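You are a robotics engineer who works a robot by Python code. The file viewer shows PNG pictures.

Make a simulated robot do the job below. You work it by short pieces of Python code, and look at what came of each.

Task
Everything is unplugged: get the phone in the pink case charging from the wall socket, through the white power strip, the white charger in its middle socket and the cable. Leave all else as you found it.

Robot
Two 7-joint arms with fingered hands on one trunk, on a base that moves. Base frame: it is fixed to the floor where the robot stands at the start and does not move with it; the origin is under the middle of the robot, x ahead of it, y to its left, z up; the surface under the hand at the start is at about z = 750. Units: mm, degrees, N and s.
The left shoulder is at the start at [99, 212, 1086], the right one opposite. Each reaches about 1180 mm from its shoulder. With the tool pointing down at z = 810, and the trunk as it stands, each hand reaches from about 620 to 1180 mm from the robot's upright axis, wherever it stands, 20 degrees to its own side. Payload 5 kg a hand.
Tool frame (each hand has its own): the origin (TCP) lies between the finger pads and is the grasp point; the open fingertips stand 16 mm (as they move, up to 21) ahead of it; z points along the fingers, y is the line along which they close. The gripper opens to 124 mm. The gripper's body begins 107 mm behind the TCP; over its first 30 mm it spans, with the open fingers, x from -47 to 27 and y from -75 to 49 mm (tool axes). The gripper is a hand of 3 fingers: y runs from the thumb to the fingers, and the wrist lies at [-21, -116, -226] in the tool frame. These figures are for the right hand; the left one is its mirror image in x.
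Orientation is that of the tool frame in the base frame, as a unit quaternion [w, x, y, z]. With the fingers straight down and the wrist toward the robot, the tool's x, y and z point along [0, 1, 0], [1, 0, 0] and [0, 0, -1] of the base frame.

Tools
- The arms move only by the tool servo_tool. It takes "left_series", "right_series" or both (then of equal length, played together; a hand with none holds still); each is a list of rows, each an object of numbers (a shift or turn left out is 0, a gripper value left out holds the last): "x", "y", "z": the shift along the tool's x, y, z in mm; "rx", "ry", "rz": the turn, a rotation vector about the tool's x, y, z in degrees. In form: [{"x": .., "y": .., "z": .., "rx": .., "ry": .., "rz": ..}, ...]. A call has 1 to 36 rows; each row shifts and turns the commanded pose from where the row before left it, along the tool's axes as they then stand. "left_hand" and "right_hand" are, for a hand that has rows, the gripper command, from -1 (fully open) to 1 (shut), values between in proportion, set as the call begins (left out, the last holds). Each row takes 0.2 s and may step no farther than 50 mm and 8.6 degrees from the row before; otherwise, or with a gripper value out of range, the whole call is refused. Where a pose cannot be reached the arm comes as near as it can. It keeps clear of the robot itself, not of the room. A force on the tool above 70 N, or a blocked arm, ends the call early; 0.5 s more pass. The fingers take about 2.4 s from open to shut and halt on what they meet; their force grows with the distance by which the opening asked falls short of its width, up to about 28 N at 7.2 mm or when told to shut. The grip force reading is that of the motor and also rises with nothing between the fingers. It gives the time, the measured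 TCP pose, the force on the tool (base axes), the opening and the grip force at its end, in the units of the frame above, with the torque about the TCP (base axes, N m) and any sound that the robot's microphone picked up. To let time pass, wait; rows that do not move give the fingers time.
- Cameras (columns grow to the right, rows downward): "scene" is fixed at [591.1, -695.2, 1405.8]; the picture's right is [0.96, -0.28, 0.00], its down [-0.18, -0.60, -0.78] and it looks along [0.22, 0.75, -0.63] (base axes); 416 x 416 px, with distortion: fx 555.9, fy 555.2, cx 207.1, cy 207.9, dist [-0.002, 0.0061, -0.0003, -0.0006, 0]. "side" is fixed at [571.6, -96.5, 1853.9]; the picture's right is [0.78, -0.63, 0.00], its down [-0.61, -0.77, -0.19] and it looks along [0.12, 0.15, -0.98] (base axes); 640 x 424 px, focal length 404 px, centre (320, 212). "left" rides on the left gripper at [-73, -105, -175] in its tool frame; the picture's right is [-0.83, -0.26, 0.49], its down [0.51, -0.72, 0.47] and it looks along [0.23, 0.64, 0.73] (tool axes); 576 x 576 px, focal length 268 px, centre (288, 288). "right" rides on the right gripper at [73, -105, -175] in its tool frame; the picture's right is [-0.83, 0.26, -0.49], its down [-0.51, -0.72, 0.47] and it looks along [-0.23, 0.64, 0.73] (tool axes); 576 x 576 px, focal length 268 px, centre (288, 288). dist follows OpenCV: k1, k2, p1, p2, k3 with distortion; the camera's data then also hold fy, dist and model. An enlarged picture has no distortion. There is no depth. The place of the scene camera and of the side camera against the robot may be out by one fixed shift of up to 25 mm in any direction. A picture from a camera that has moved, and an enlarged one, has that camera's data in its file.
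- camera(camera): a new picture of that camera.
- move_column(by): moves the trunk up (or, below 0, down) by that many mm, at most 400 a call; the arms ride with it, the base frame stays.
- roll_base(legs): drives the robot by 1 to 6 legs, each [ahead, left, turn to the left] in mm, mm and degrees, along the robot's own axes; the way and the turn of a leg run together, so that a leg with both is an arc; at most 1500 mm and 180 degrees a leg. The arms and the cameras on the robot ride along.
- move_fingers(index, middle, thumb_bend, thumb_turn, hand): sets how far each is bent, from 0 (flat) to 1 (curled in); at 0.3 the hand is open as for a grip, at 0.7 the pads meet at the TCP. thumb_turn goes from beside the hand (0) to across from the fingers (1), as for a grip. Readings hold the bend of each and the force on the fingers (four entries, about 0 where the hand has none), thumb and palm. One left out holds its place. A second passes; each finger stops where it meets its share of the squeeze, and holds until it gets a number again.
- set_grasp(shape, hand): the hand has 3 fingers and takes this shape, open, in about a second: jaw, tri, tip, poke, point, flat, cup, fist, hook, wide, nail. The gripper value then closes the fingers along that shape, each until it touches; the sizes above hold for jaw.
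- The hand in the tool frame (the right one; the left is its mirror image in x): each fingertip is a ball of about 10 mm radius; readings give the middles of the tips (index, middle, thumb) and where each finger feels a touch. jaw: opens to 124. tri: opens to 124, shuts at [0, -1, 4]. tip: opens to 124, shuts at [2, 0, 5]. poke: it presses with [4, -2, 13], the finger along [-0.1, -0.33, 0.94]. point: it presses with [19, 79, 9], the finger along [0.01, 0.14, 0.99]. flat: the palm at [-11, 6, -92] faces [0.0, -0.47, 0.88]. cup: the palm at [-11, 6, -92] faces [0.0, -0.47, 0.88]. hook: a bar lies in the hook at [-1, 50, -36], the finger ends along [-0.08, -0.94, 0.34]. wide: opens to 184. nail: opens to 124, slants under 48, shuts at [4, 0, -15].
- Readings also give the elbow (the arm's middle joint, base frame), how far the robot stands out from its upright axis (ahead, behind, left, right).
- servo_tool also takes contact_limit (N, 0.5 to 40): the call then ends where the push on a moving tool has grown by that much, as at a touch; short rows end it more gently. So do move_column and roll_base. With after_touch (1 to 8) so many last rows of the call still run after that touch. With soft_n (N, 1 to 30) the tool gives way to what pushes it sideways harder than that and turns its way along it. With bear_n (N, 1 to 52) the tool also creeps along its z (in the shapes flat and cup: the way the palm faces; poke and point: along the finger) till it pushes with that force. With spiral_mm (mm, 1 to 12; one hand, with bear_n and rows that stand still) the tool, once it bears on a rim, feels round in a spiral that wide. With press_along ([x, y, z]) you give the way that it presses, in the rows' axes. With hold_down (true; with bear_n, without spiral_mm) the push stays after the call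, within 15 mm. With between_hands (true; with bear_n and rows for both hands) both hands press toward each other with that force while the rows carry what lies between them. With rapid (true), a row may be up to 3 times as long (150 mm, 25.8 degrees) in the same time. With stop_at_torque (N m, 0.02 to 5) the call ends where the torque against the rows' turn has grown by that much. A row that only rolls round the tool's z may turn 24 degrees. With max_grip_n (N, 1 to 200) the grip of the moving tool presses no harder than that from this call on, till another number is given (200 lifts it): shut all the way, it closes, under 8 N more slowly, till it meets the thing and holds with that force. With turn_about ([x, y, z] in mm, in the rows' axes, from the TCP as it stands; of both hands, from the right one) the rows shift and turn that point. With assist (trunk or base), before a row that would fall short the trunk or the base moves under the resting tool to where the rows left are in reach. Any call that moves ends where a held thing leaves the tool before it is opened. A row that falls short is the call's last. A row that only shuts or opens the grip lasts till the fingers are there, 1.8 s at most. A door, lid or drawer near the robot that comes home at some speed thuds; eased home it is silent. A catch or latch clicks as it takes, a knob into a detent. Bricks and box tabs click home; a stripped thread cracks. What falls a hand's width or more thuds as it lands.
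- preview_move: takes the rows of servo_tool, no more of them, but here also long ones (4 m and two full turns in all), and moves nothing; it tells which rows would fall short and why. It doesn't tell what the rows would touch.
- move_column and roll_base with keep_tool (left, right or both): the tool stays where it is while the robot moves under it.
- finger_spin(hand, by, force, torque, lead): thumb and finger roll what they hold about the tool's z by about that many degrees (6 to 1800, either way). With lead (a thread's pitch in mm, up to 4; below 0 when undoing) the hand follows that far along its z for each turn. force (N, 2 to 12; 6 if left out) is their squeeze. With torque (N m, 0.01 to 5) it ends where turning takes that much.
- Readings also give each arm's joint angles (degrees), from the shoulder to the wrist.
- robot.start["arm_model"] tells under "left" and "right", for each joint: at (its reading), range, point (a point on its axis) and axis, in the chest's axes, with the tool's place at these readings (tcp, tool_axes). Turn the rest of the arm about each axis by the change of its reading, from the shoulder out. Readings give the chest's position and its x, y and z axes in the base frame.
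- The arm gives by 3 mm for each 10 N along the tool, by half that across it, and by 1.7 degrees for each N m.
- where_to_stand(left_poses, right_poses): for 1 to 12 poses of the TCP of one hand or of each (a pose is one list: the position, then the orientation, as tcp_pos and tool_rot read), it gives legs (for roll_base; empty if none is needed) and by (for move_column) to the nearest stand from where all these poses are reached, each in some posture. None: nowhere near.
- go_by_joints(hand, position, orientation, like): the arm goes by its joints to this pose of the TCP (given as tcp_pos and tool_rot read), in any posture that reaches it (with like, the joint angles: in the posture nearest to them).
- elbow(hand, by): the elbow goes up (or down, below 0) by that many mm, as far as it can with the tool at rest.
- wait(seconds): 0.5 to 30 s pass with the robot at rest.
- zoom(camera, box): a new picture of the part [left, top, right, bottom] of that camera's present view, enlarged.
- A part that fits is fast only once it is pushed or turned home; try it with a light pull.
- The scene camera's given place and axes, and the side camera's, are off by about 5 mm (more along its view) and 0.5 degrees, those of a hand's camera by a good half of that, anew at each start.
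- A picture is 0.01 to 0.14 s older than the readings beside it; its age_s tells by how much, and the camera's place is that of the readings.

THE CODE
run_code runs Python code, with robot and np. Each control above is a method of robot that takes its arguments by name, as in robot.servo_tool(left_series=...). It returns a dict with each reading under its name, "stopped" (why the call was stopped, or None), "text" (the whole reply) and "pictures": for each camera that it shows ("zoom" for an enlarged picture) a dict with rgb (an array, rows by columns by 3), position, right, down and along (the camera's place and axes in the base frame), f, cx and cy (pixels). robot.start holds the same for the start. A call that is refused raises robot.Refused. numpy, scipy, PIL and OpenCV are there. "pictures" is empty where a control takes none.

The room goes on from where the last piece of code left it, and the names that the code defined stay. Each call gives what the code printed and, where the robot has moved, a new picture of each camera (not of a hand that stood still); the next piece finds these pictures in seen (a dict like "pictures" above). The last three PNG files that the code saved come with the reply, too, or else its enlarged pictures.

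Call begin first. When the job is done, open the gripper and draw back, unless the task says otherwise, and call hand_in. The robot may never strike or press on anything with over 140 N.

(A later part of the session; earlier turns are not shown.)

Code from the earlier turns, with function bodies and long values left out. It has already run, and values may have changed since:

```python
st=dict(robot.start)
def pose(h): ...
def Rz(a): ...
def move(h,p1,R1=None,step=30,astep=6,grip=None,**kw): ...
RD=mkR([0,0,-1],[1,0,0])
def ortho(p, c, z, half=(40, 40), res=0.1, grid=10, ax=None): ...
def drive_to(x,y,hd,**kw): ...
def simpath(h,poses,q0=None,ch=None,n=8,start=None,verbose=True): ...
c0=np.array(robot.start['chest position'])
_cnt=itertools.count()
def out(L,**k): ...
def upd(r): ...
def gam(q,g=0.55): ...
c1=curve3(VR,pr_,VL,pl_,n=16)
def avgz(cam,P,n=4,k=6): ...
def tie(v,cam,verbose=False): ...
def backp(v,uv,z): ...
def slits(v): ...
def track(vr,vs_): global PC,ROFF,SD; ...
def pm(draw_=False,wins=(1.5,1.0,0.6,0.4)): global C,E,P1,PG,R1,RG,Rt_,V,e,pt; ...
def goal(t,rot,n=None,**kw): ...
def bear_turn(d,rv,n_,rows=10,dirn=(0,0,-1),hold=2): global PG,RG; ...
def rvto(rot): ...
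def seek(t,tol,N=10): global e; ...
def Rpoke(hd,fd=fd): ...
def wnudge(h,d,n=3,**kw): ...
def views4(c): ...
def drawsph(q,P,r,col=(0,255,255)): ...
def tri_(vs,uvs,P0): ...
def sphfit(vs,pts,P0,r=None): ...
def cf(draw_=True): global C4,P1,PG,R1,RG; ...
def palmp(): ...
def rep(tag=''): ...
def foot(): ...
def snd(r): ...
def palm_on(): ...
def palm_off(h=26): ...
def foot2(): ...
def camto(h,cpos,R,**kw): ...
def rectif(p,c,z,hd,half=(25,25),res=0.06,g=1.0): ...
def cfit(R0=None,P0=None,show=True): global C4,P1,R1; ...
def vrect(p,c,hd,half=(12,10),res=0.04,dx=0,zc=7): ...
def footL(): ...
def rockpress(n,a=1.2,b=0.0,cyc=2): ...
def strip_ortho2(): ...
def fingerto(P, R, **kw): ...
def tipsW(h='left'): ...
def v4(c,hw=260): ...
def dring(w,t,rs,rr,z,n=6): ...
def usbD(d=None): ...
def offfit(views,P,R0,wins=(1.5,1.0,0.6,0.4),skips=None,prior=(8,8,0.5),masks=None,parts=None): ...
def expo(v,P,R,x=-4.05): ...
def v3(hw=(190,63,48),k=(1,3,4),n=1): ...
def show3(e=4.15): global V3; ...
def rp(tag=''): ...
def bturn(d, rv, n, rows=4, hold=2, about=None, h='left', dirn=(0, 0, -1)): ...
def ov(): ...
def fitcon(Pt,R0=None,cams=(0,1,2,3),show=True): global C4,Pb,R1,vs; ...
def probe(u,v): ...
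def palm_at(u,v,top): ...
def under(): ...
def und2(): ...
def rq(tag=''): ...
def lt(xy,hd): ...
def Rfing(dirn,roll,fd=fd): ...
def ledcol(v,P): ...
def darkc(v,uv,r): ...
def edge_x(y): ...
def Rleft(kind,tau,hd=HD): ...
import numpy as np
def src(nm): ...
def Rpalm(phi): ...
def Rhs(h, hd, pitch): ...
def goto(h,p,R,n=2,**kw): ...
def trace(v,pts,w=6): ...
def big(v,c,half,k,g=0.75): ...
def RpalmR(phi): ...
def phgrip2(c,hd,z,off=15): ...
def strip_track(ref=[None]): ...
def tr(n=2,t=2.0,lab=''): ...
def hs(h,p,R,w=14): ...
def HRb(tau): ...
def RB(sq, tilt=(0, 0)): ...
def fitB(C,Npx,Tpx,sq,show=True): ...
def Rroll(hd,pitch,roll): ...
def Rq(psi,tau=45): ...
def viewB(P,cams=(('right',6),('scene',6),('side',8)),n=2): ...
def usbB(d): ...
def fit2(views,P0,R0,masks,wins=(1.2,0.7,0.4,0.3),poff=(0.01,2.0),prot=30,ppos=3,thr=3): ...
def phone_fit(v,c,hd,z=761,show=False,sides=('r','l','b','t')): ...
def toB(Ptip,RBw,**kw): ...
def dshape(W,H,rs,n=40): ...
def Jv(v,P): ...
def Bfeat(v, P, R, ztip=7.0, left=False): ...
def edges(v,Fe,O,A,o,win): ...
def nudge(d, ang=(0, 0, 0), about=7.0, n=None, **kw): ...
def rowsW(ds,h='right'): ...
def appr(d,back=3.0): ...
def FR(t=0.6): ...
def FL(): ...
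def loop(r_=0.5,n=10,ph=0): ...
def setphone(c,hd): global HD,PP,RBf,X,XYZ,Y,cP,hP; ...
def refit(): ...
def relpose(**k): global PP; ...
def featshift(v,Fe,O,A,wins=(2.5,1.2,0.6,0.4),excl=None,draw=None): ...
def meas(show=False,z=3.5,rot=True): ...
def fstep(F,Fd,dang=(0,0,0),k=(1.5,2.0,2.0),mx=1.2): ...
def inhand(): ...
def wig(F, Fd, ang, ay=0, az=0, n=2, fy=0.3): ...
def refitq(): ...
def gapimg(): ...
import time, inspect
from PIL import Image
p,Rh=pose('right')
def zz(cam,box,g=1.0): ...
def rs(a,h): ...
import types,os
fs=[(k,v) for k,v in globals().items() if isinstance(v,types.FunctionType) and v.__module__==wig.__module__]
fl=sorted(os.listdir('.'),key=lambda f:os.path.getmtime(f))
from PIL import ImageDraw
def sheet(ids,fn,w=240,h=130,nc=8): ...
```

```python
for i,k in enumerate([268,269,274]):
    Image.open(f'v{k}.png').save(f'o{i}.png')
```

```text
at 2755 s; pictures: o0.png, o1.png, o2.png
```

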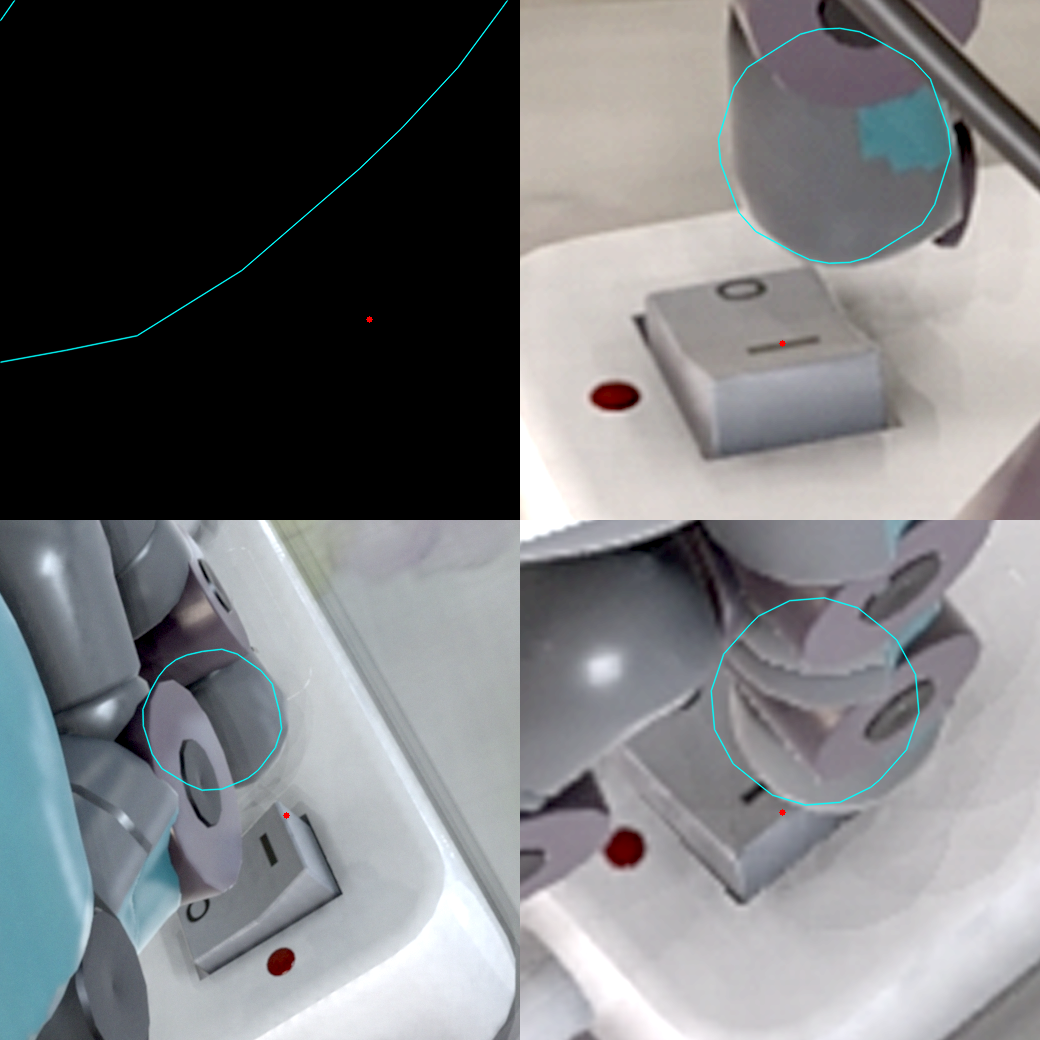

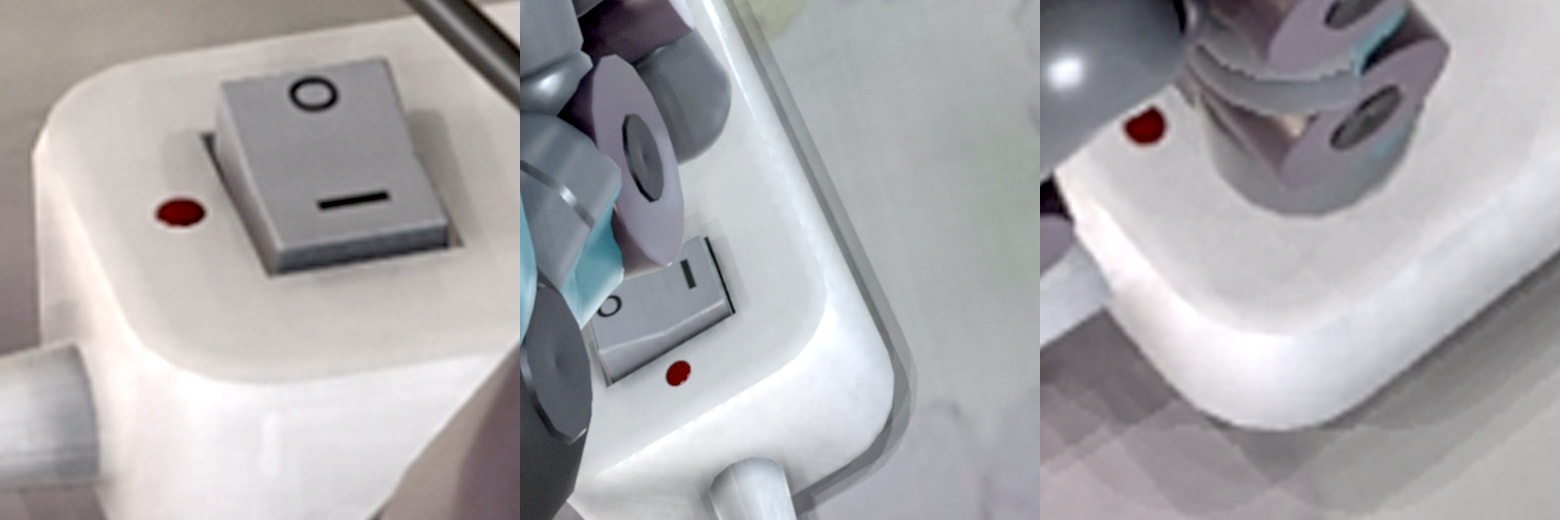

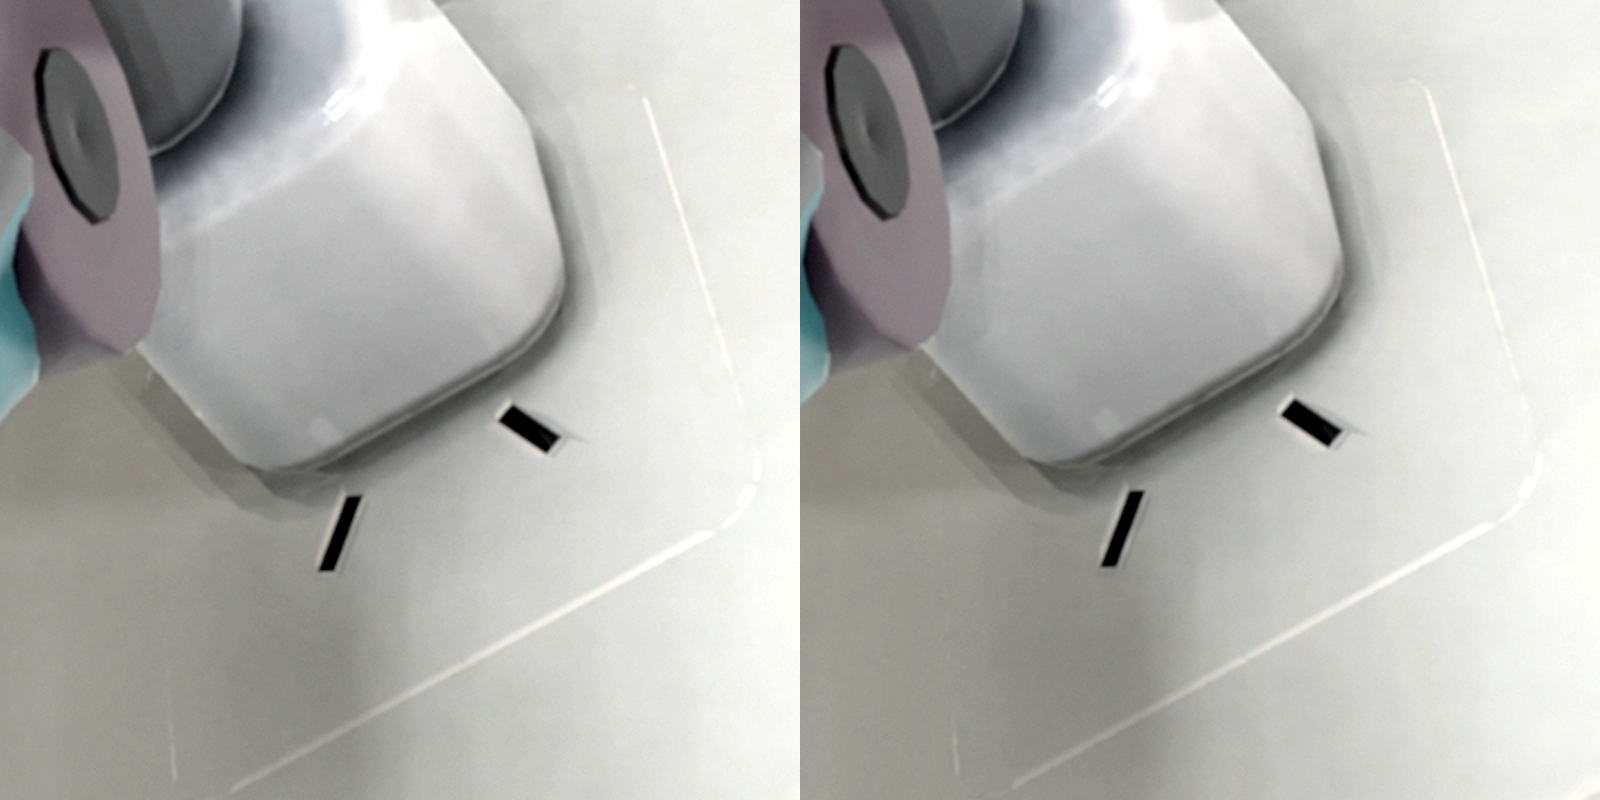

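```python
v=avgz('left',np.array([612,-405,761.]),n=1,k=2)
res=phone_fit(v,np.array([613,-404.]),-6.4,show=True)
print(res if not isinstance(res,tuple) else [x for x in res if not (isinstance(x,np.ndarray) and x.ndim==3)])
o=ortho(v,(620,-405),755,half=(130,130),res=0.3,grid=20)
out([o])
print(st['chest position'], st['robot x, y, heading'])
```

```text
phone [ 612.95 -405.53   -5.96   35.2    72.79] n 92 med 0.067
[array([ 612.95, -405.53]), np.float64(-5.957236988368676)]
Traceback (most recent call last):
  File "code560", line 5, in <module>
    out([o])
    ~~~^^^^^
  File "code143", line 4, in out
    k.setdefault('gain',1);sheet(L,'v%d.png'%next(_cnt),**k)
                           ~~~~~^^^^^^^^^^^^^^^^^^^^^^^^^^^^
TypeError: sheet() got an unexpected keyword argument 'gain'
at 2755 s; pictures: 6966_zoom.png
```

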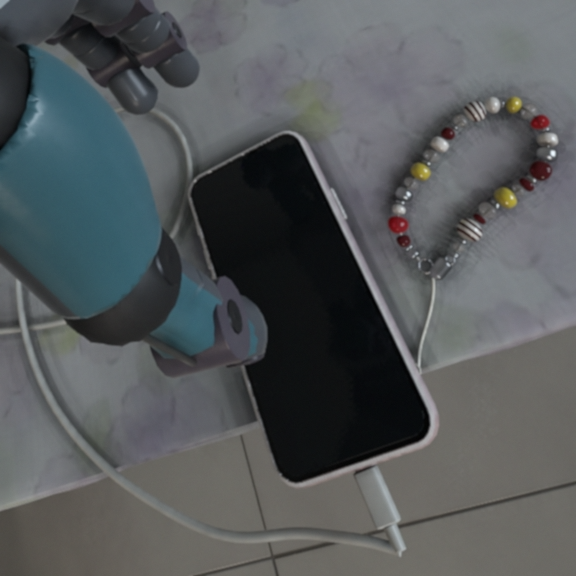

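```python
csheet=sheet
def out(L,h=None,**k):
    A=[np.asarray(x['rgb'] if isinstance(x,dict) else x).clip(0,255).astype('uint8') for x in L]
    A=[np.dstack([x]*3) if x.ndim==2 else x for x in A]
    H=h or max(x.shape[0] for x in A)
    W=sum(x.shape[1]*H/x.shape[0] for x in A)
    if W>1900: H=int(H*1900/W)
    Image.fromarray(np.hstack([rs(x,H) for x in A])).save('v%d.png'%next(_cnt))
out([gam(o,0.7) if True else o])
c0=np.array([612.95,-405.5]); hd0=-6.0
c1=np.array([716.3,-460.5]); hd1=-8.7
def phgripL(c,hd,z,off=18):
    ex=np.array([np.cos(np.radians(hd)),np.sin(np.radians(hd))])
    return np.r_[c-off*ex,z], Rz(hd-90)@RD
print('left')
simpath('left',[phgripL(c0,hd0,850),phgripL(c0,hd0,767.5),phgripL(c1,hd1,767.5),phgripL(c1,hd1,860)])
print('right')
p,Rh=pose('right')
simpath('right',[(p+[0,0,90],Rh),(np.array([480,-520,880.]),phgrip2(c0,hd0,850,18)[1]),phgrip2(c0,hd0,850,18),phgrip2(c0,hd0,767.5,18),phgrip2(c1,hd1,767.5,18)])
```

```text
Traceback (most recent call last):
  File "code561", line 9, in <module>
    out([gam(o,0.7) if True else o])
         ~~~^^^^^^^
  File "code211", line 2, in gam
    q=dict(q);im=np.asarray(q['rgb']).astype(float);lo,hi=np.percentile(im,[0.3,99]);q['rgb']=(np.clip((im-lo)/(hi-lo),0,1)**g*255).astype(np.uint8);return q
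ValueError: dictionary update sequence element #0 has length 867; 2 is required
at 2755 s; pictures: none, as the robot has not moved
```

```python
def gm(a,g=0.75): return gam({'rgb':a},g)['rgb']
out([gm(o)])
c0=np.array([612.95,-405.5]); hd0=-6.0
c1=np.array([716.3,-460.5]); hd1=-8.7
def phgripL(c,hd,z,off=18):
    ex=np.array([np.cos(np.radians(hd)),np.sin(np.radians(hd))])
    return np.r_[c-off*ex,z], Rz(hd-90)@RD
print('left')
simpath('left',[phgripL(c0,hd0,850),phgripL(c0,hd0,767.5),phgripL(c1,hd1,767.5),phgripL(c1,hd1,860)])
print('right')
p,Rh=pose('right')
simpath('right',[(p+[0,0,90],Rh),(np.array([480,-520,880.]),phgrip2(c0,hd0,850,18)[1]),phgrip2(c0,hd0,850,18),phgrip2(c0,hd0,767.5,18),phgrip2(c1,hd1,767.5,18)])
```

```text
left
[ 595. -404.  850.] [104.   3. -55.  48.  84. -81. -60.] {'cab': 482, 'items': 461, 'table': 240, 'wallL': 841} [ 255.  -58. 1019.]
[ 595. -404.  768.] [100.   2. -56.  43.  83. -77. -65.] {'cab': 523, 'items': 494, 'table': 170, 'wallL': 878} [244. -69. 987.]
  fail at 0.375 toward [ 698.51 -457.78  767.5 ] [103.98  -5.01 -54.84  27.56  84.66 -76.76 -73.78]
right
[ 430. -472.  862.] [ 124.   70. -114.  122.   67.  -23. -144.] {'cab': 1012, 'items': 963, 'table': 182, 'wallL': 1350} [ -16. -914. 1149.]
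[ 480. -520.  880.] [ 127.   54. -103.   87.  126.  -60.  -63.] {'cab': 1012, 'items': 963, 'table': 249, 'wallL': 1350} [ 101. -841. 1174.]
[ 595. -403.  850.] [ 123.   33. -101.   64.  129.  -61.  -66.] {'cab': 1012, 'items': 963, 'table': 251, 'wallL': 1304} [ 211. -710. 1150.]
[ 595. -403.  768.] [ 117.   32. -102.   61.  129.  -57.  -70.] {'cab': 1012, 'items': 963, 'table': 168, 'wallL': 1304} [ 214. -698. 1107.]
  fail at 1.0 toward [ 698.61 -457.09  767.5 ] [113.62  16.02 -97.19  22.22 133.49 -72.23 -85.84]
at 2755 s; pictures: v345.png
```

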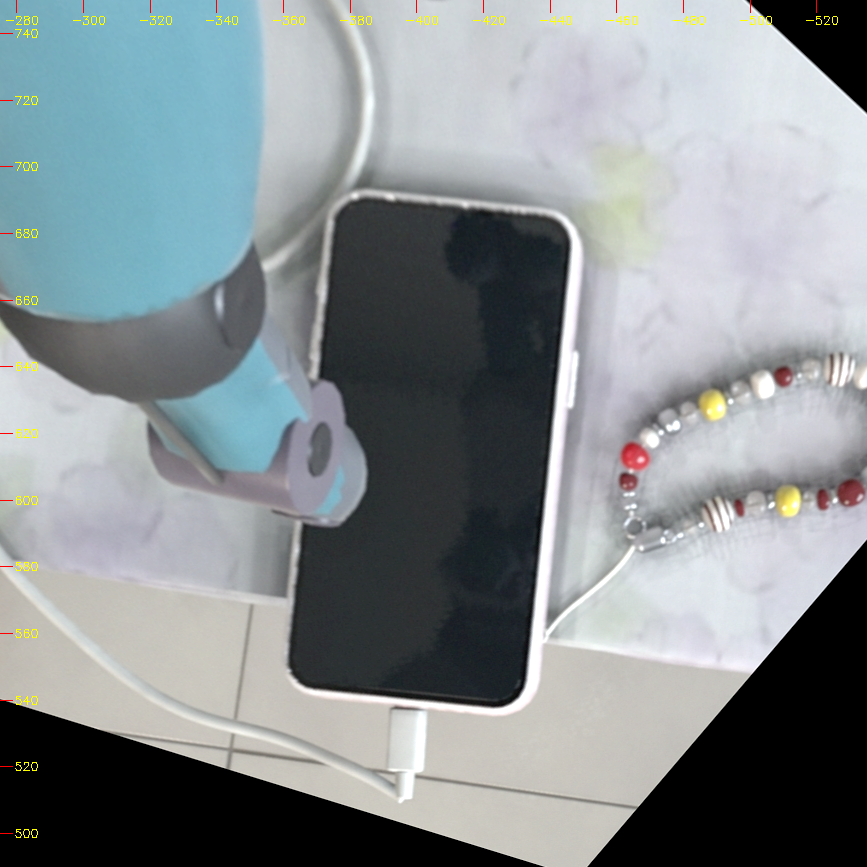

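```python
pl,Rl=pose('left')
simpath('left',[(np.array([560,-150,940.]),Rl)])
move('left',np.array([560,-150,940.]),Rl,step=25)
p,Rh=pose('right')
move('right',p+[0,0,100],Rh,step=20)
Rg=phgrip2(c0,hd0,850,18)[1]
move('right',np.array([480,-460,890.]),Rg,step=20,astep=5)
print(st['right_tcp_pos'],st['right_joint angles'],st['left_tcp_pos'])
r=robot.set_grasp(shape='tri',hand='right'); upd(r)
r=robot.servo_tool(right_series=[{}]*3,right_hand=-0.5); upd(r)
drive_to(-180,-262,0)
print(st['robot x, y, heading'],st['right_tcp_pos'],st['left_tcp_pos'],st['right_width'])
```

```text
[ 560. -150.  940.] [ 98.  32. -52.  95.  47. -91.  42.] {'cab': 308, 'items': 260, 'table': 262, 'wallL': 652} [ 188.  177. 1001.]
[482.2, -458.4, 890.1] [129.7, 50.1, -102.5, 89.7, 124.5, -58.3, -55.8] [562.4, -151.0, 939.6]
base [-183.5, -260.6, -0.6] None []
[-183.5, -260.6, -0.6] [589.2, -459.9, 891.1] [670.6, -150.6, 940.6] 94.3
at 2770 s; pictures: scene, right, left, side
```

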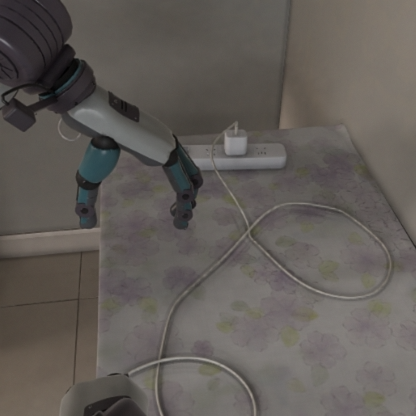

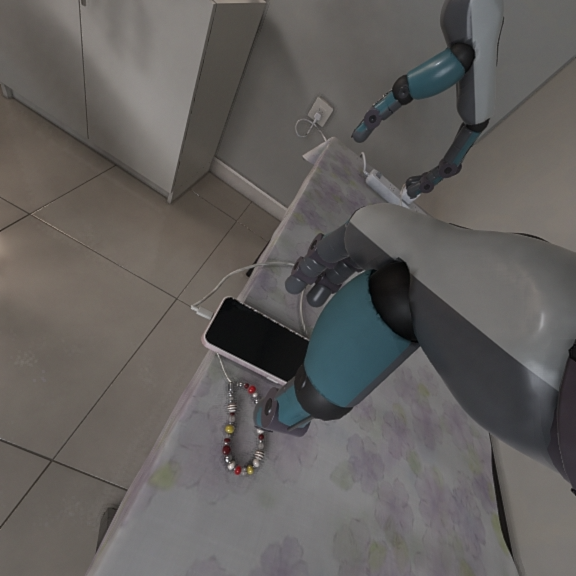

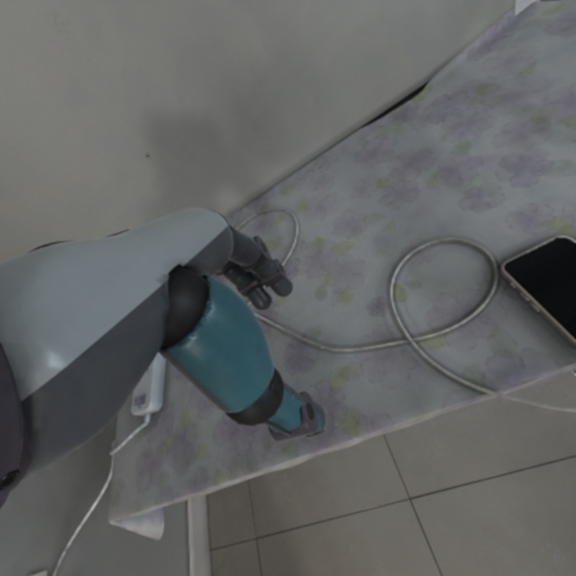

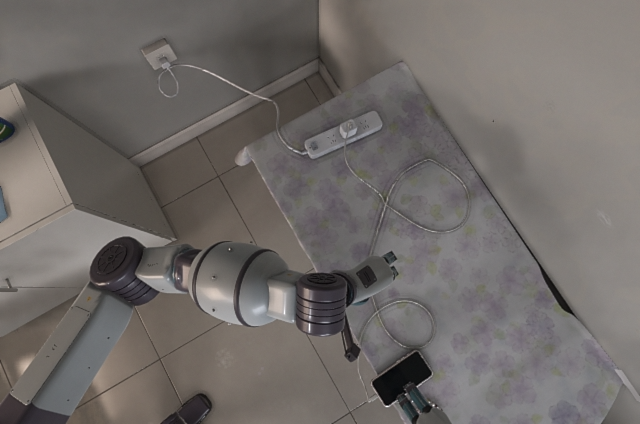

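```python
pg,Rg=phgrip2(c0,hd0,790,18)
pg[:2]+=np.array([0.1,0.99])*4
simpath('right',[(pg,Rg),phgrip2(c0,hd0,767.5,18),phgrip2(np.array([700,-410]),hd0,767.5,18),phgrip2(c1,hd1,767.5,18),phgrip2(c1,hd1,860,18)])
move('right',pg+[0,0,30],Rg,step=20); goto('right',pg,Rg)
print(st['right_tcp_pos'],tipsW('right'))
v=avgz('right',np.array([600,-405,761.]),n=1,k=2)
res=phone_fit(v,c0,hd0,show=True)
o=gm(ortho(v,(610,-405),757,half=(100,100),res=0.25,grid=20))
import cv2
for t in tipsW('right'):
    cv2.circle(o,(int((-405+100-t[1])/0.25),int((710-t[0])/0.25)),40,(0,255,255),1)
out([o,v]); print(strip_track())
```

```text
[ 596. -399.  790.] [ 123.   44. -105.   88.  121.  -49.  -55.] {'cab': 993, 'items': 946, 'table': 191, 'wallL': 1300} [ 271. -785. 1130.]
[ 595. -403.  768.] [ 121.   44. -105.   87.  121.  -48.  -57.] {'cab': 993, 'items': 946, 'table': 168, 'wallL': 1301} [ 271. -784. 1118.]
[ 682. -407.  768.] [ 119.   35. -101.   68.  126.  -56.  -66.] {'cab': 993, 'items': 946, 'table': 167, 'wallL': 1298} [ 311. -726. 1101.]
[ 699. -457.  768.] [ 118.   37. -100.   64.  128.  -58.  -69.] {'cab': 993, 'items': 946, 'table': 167, 'wallL': 1304} [ 304. -738. 1098.]
[ 699. -457.  860.] [ 125.   38. -100.   67.  128.  -62.  -64.] {'cab': 993, 'items': 946, 'table': 179, 'wallL': 1337} [ 299. -748. 1144.]
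MISS right 3.3 0.3
[596.3, -398.9, 788.5] [[ 589.99 -342.34  783.2 ]
 [ 614.42 -344.24  782.91]
 [ 590.49 -455.82  785.65]]
phone [ 613.7  -405.52   -6.05   35.17   72.73] n 69 med 0.076
[907.5  184.79 -12.88   0.51]
at 2773 s; pictures: scene, right, side, v346.png
```

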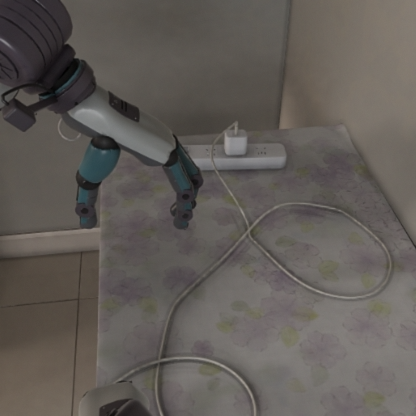

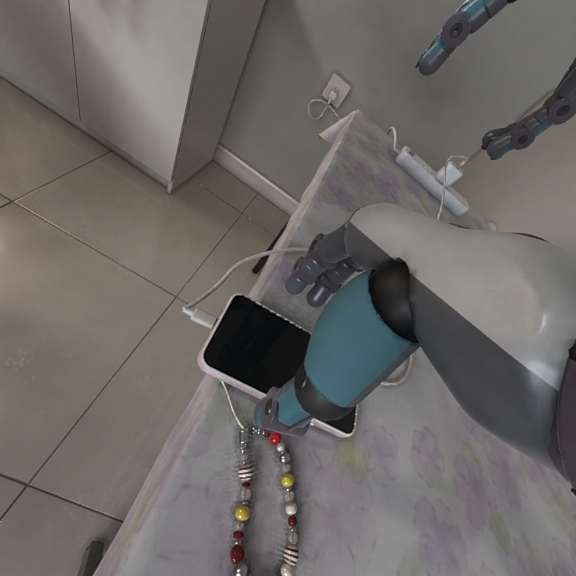

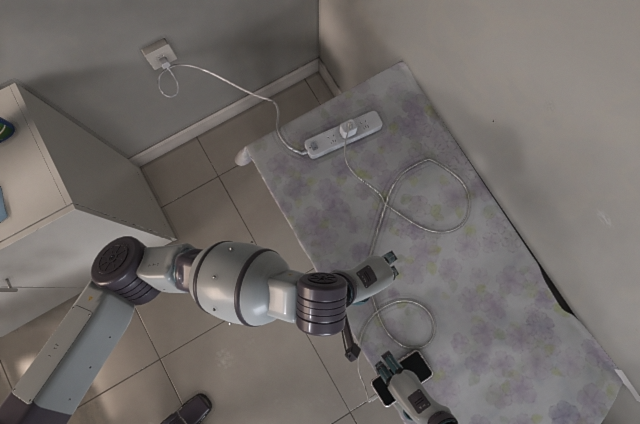

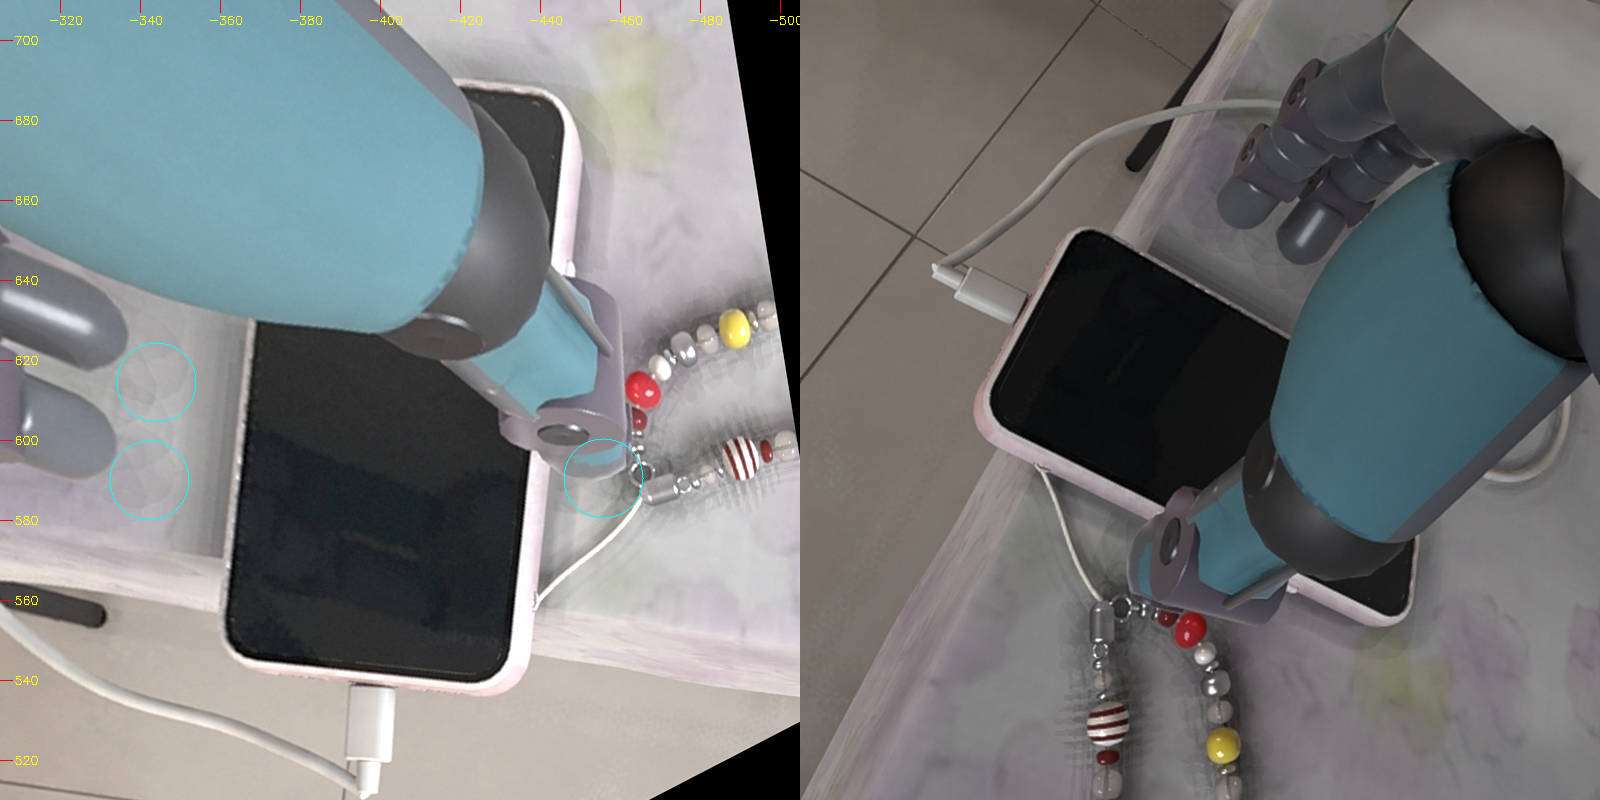

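```python
r=robot.servo_tool(right_series=[{}]*3,right_hand=-0.38); upd(r)
pg,Rg=phgrip2(c0,hd0,767.5,18); pg[:2]+=np.array([0.1,0.99])*1.5
goto('right',pg+[0,0,15],Rg)
r=move('right',pg,Rg,step=3,contact_limit=3)
print(st['stopped'],st['right_tcp_pos'],st['right_width'],tipsW('right'),st['right_ft_force'])
r=robot.servo_tool(right_series=[{}]*5,right_hand=0,max_grip_n=5); upd(r)
print(st['right_tcp_pos'],st['right_width'],st['right_gripper_force'],st['right_finger forces'],FR())
```

```text
STOPPED stopped in row 6 (right hand): the force on the tool changed by as much as was asked; the commanded pose now lies on the row's line, as far along as the tool got
stopped in row 6 (right hand): the force on the tool changed by as much as was asked; the commanded pose now lies on the row's line, as far along as the tool got [594.8, -401.6, 769.2] 85.0 [[ 588.11 -349.06  764.22]
 [ 613.92 -351.36  763.77]
 [ 589.03 -455.69  766.2 ]] [0.3, 0.9, 0.4]
[594.9, -401.6, 769.0] 72.7 4.7 [1.1, 2.4, 0.0, 0.0, 3.7, 0.0] [-0.33 -0.17  0.44]
at 2780 s; pictures: scene, right, side
```

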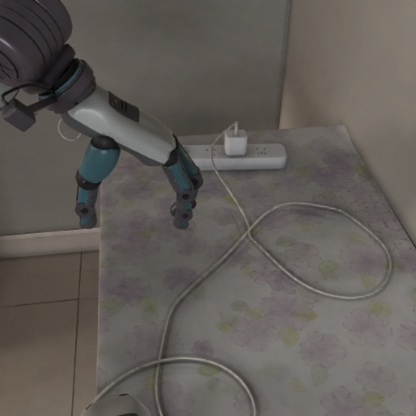

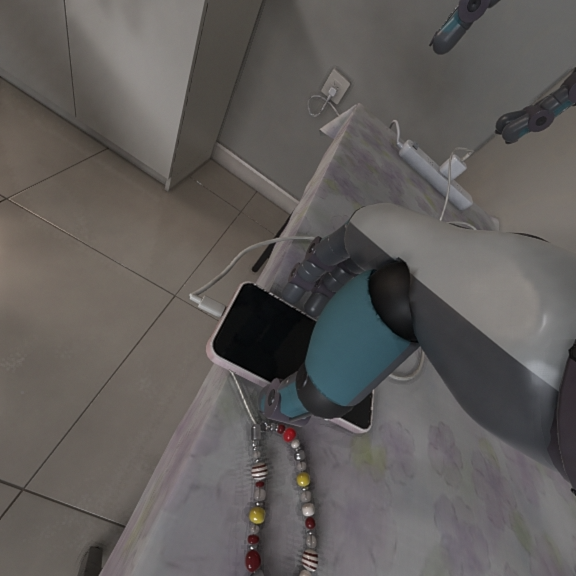

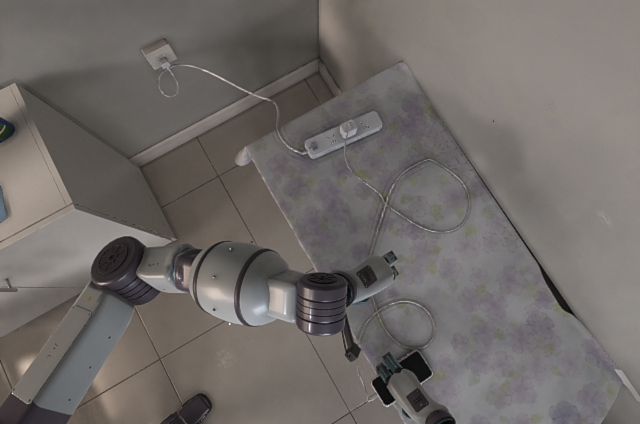

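```python
p,Rh=pose('right')
pstart=p.copy()
move('right',p+[55,-22,0.3],Rz(-1.3)@Rh,step=5)
print(st['stopped'],st['right_tcp_pos'],st['right_width'],st['right_finger forces'],st['right_ft_force'],strip_track())
v=avgz('right',np.array([650,-430,761.]),n=1,k=1.5)
o=gm(ortho(v,(650,-420),757,half=(140,140),res=0.35,grid=20))
out([o,robot.camera(camera='left')['pictures']['left']])
```

```text
None [651.0, -422.3, 770.1] 72.6 [1.3, 2.6, 0.0, 0.0, 3.6, 0.1] [-0.6, 0.7, 0.4] [907.38 184.3  -13.7    0.49]
at 2783 s; pictures: scene, right, side, v347.png
```

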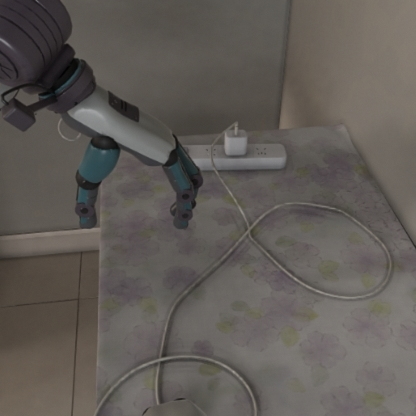

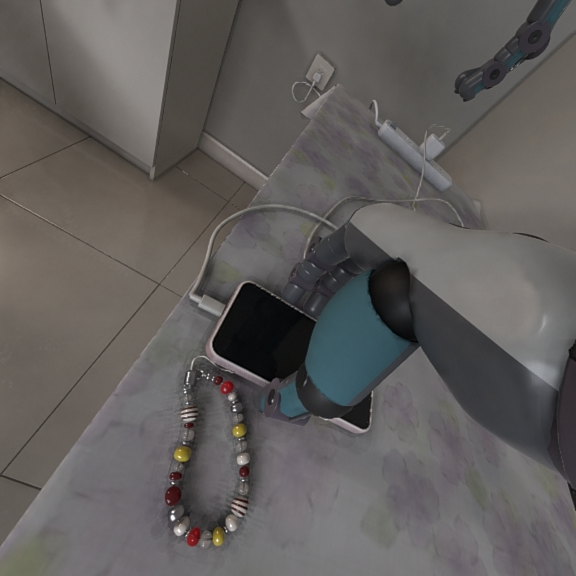

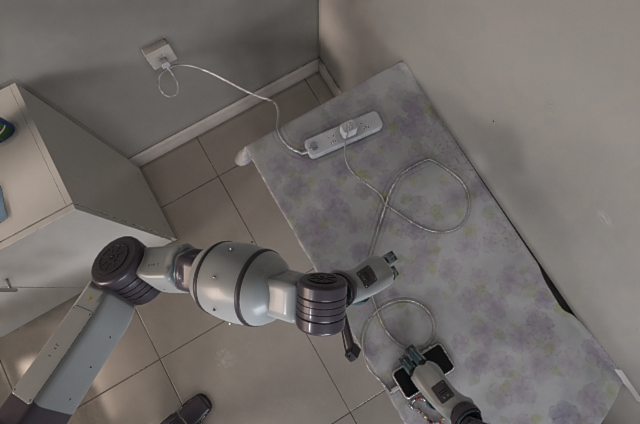

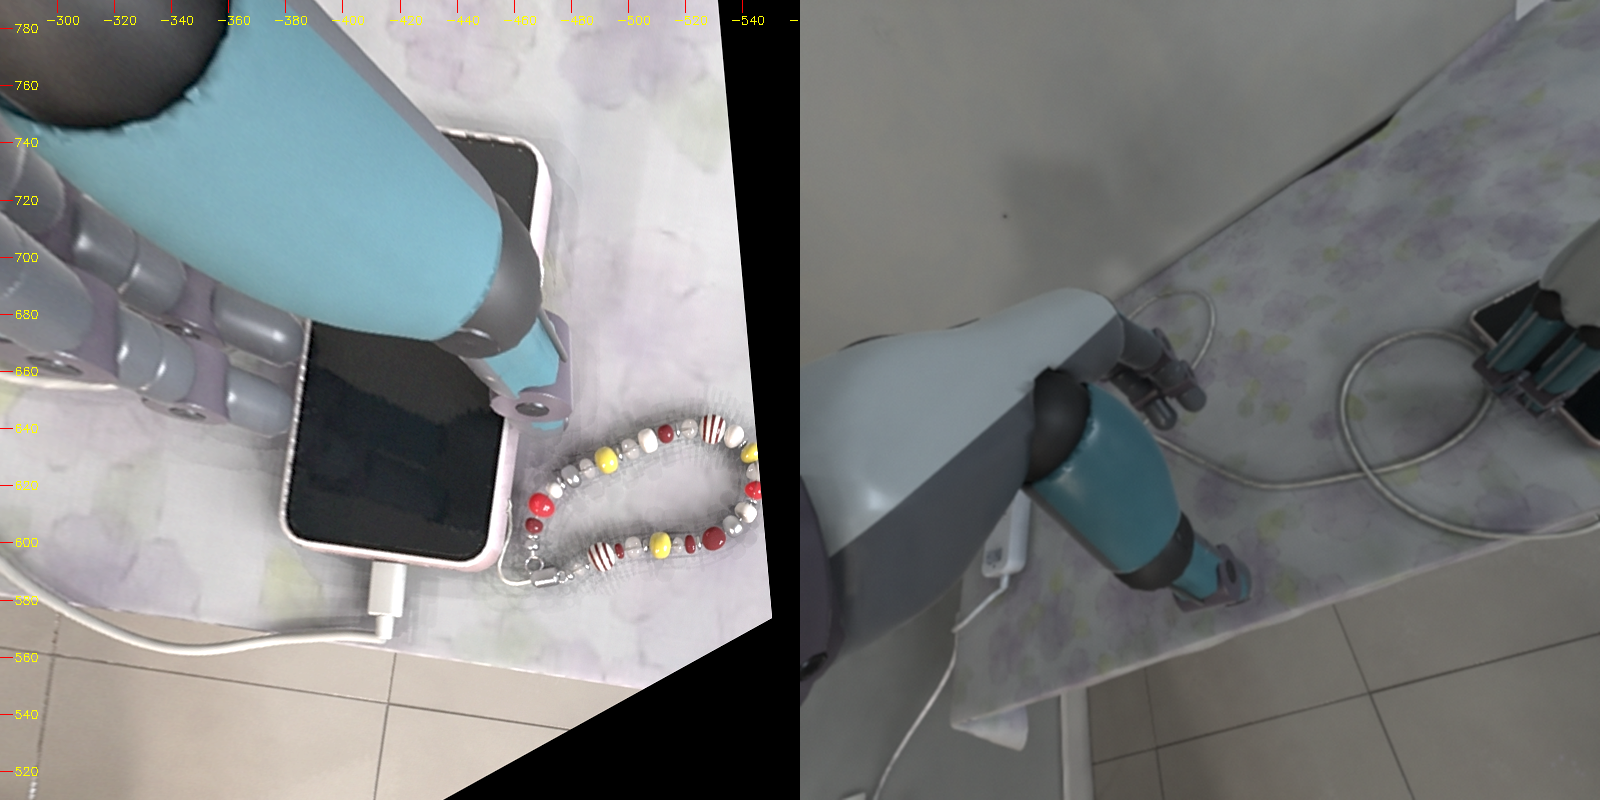

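```python
p,Rh=pose('right')
move('right',p+[22,-8,-0.4],Rz(-0.7)@Rh,step=5)
pg,Rg=phgrip2(c1,hd1,769.5,18); pg[:2]+=np.array([0.1,0.99])*1.5
move('right',pg,Rg,step=5)
print(st['stopped'],st['right_tcp_pos'],st['right_width'],st['right_finger forces'],st['right_ft_force'])
r=robot.servo_tool(right_series=[{}]*4,right_hand=-0.36); upd(r)
p,Rh=pose('right')
move('right',p+[0,0,25],Rh,step=5); move('right',p+[0,-40,130],Rh,step=20)
print(strip_track())
v=avgz('right',np.array([700,-455,761.]),n=1,k=1.5)
res=phone_fit(v,c1,hd1,show=True)
o=gm(ortho(v,(690,-440),757,half=(140,140),res=0.35,grid=20))
out([o,avgz('right',np.array([642,-449,756.]),n=2,k=6)])
```

```text
None [697.4, -454.7, 771.5] 69.7 [1.6, 3.2, 0.0, 0.0, 2.9, 0.0] [-0.4, 0.7, 3.8]
MISS right 3.4 0.2
[907.05 183.35 -14.09   0.48]
phone [ 714.28 -458.55   -9.6    34.97   72.6 ] n 68 med 0.147
at 2792 s; pictures: scene, right, side, v348.png
```

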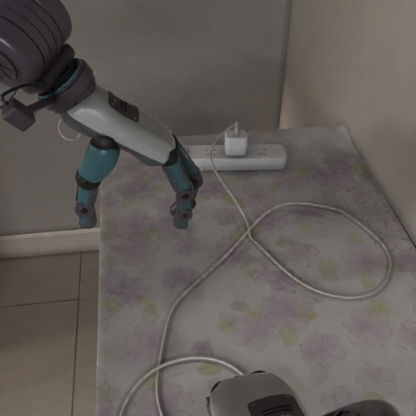

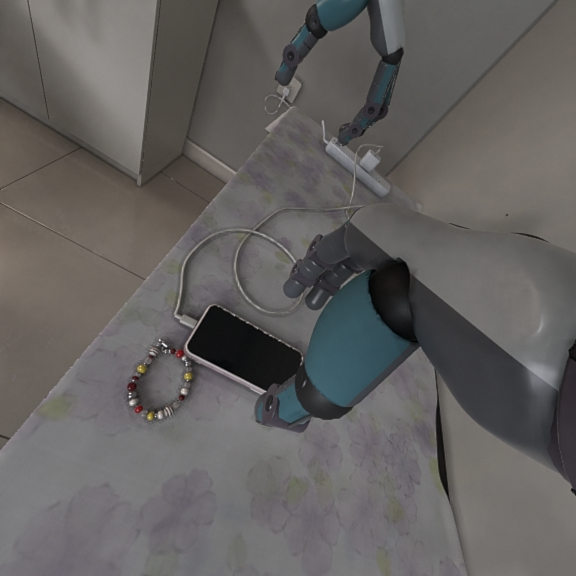

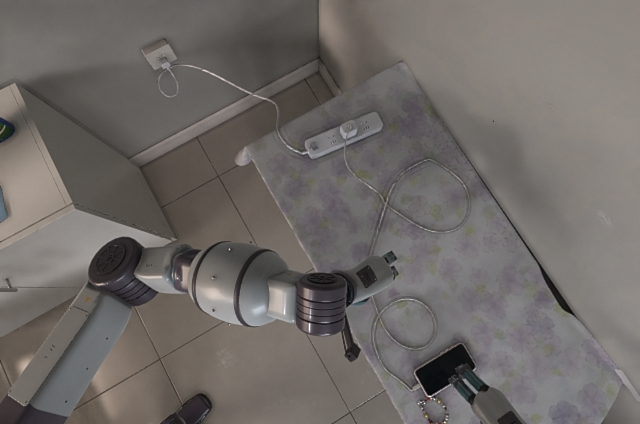

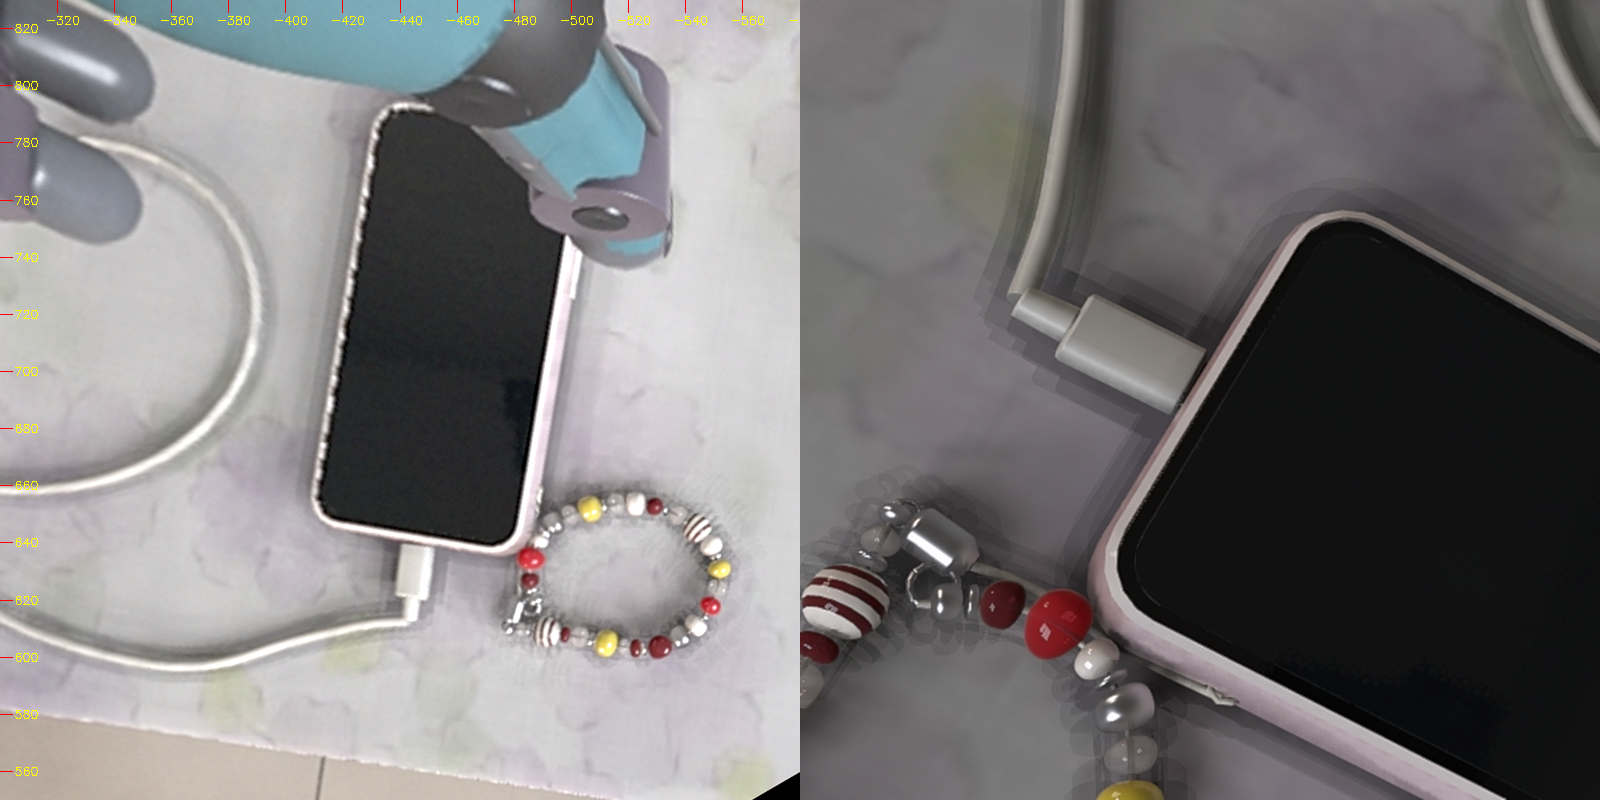

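```python
print(robot.start['pictures'].keys())
s0=robot.start['pictures']['side']
s1=robot.camera(camera='side')['pictures']['side']
o0=gm(ortho(s0,(800,-150),752,half=(350,500),res=1.0,grid=50)); o1=gm(ortho(s1,(800,-150),752,half=(350,500),res=1.0,grid=50))
out([o0,o1])
out([s0,s1,robot.start['pictures']['right']])
```

```text
dict_keys(['scene', 'right', 'left', 'side'])
at 2792 s; pictures: v349.png, v350.png
```

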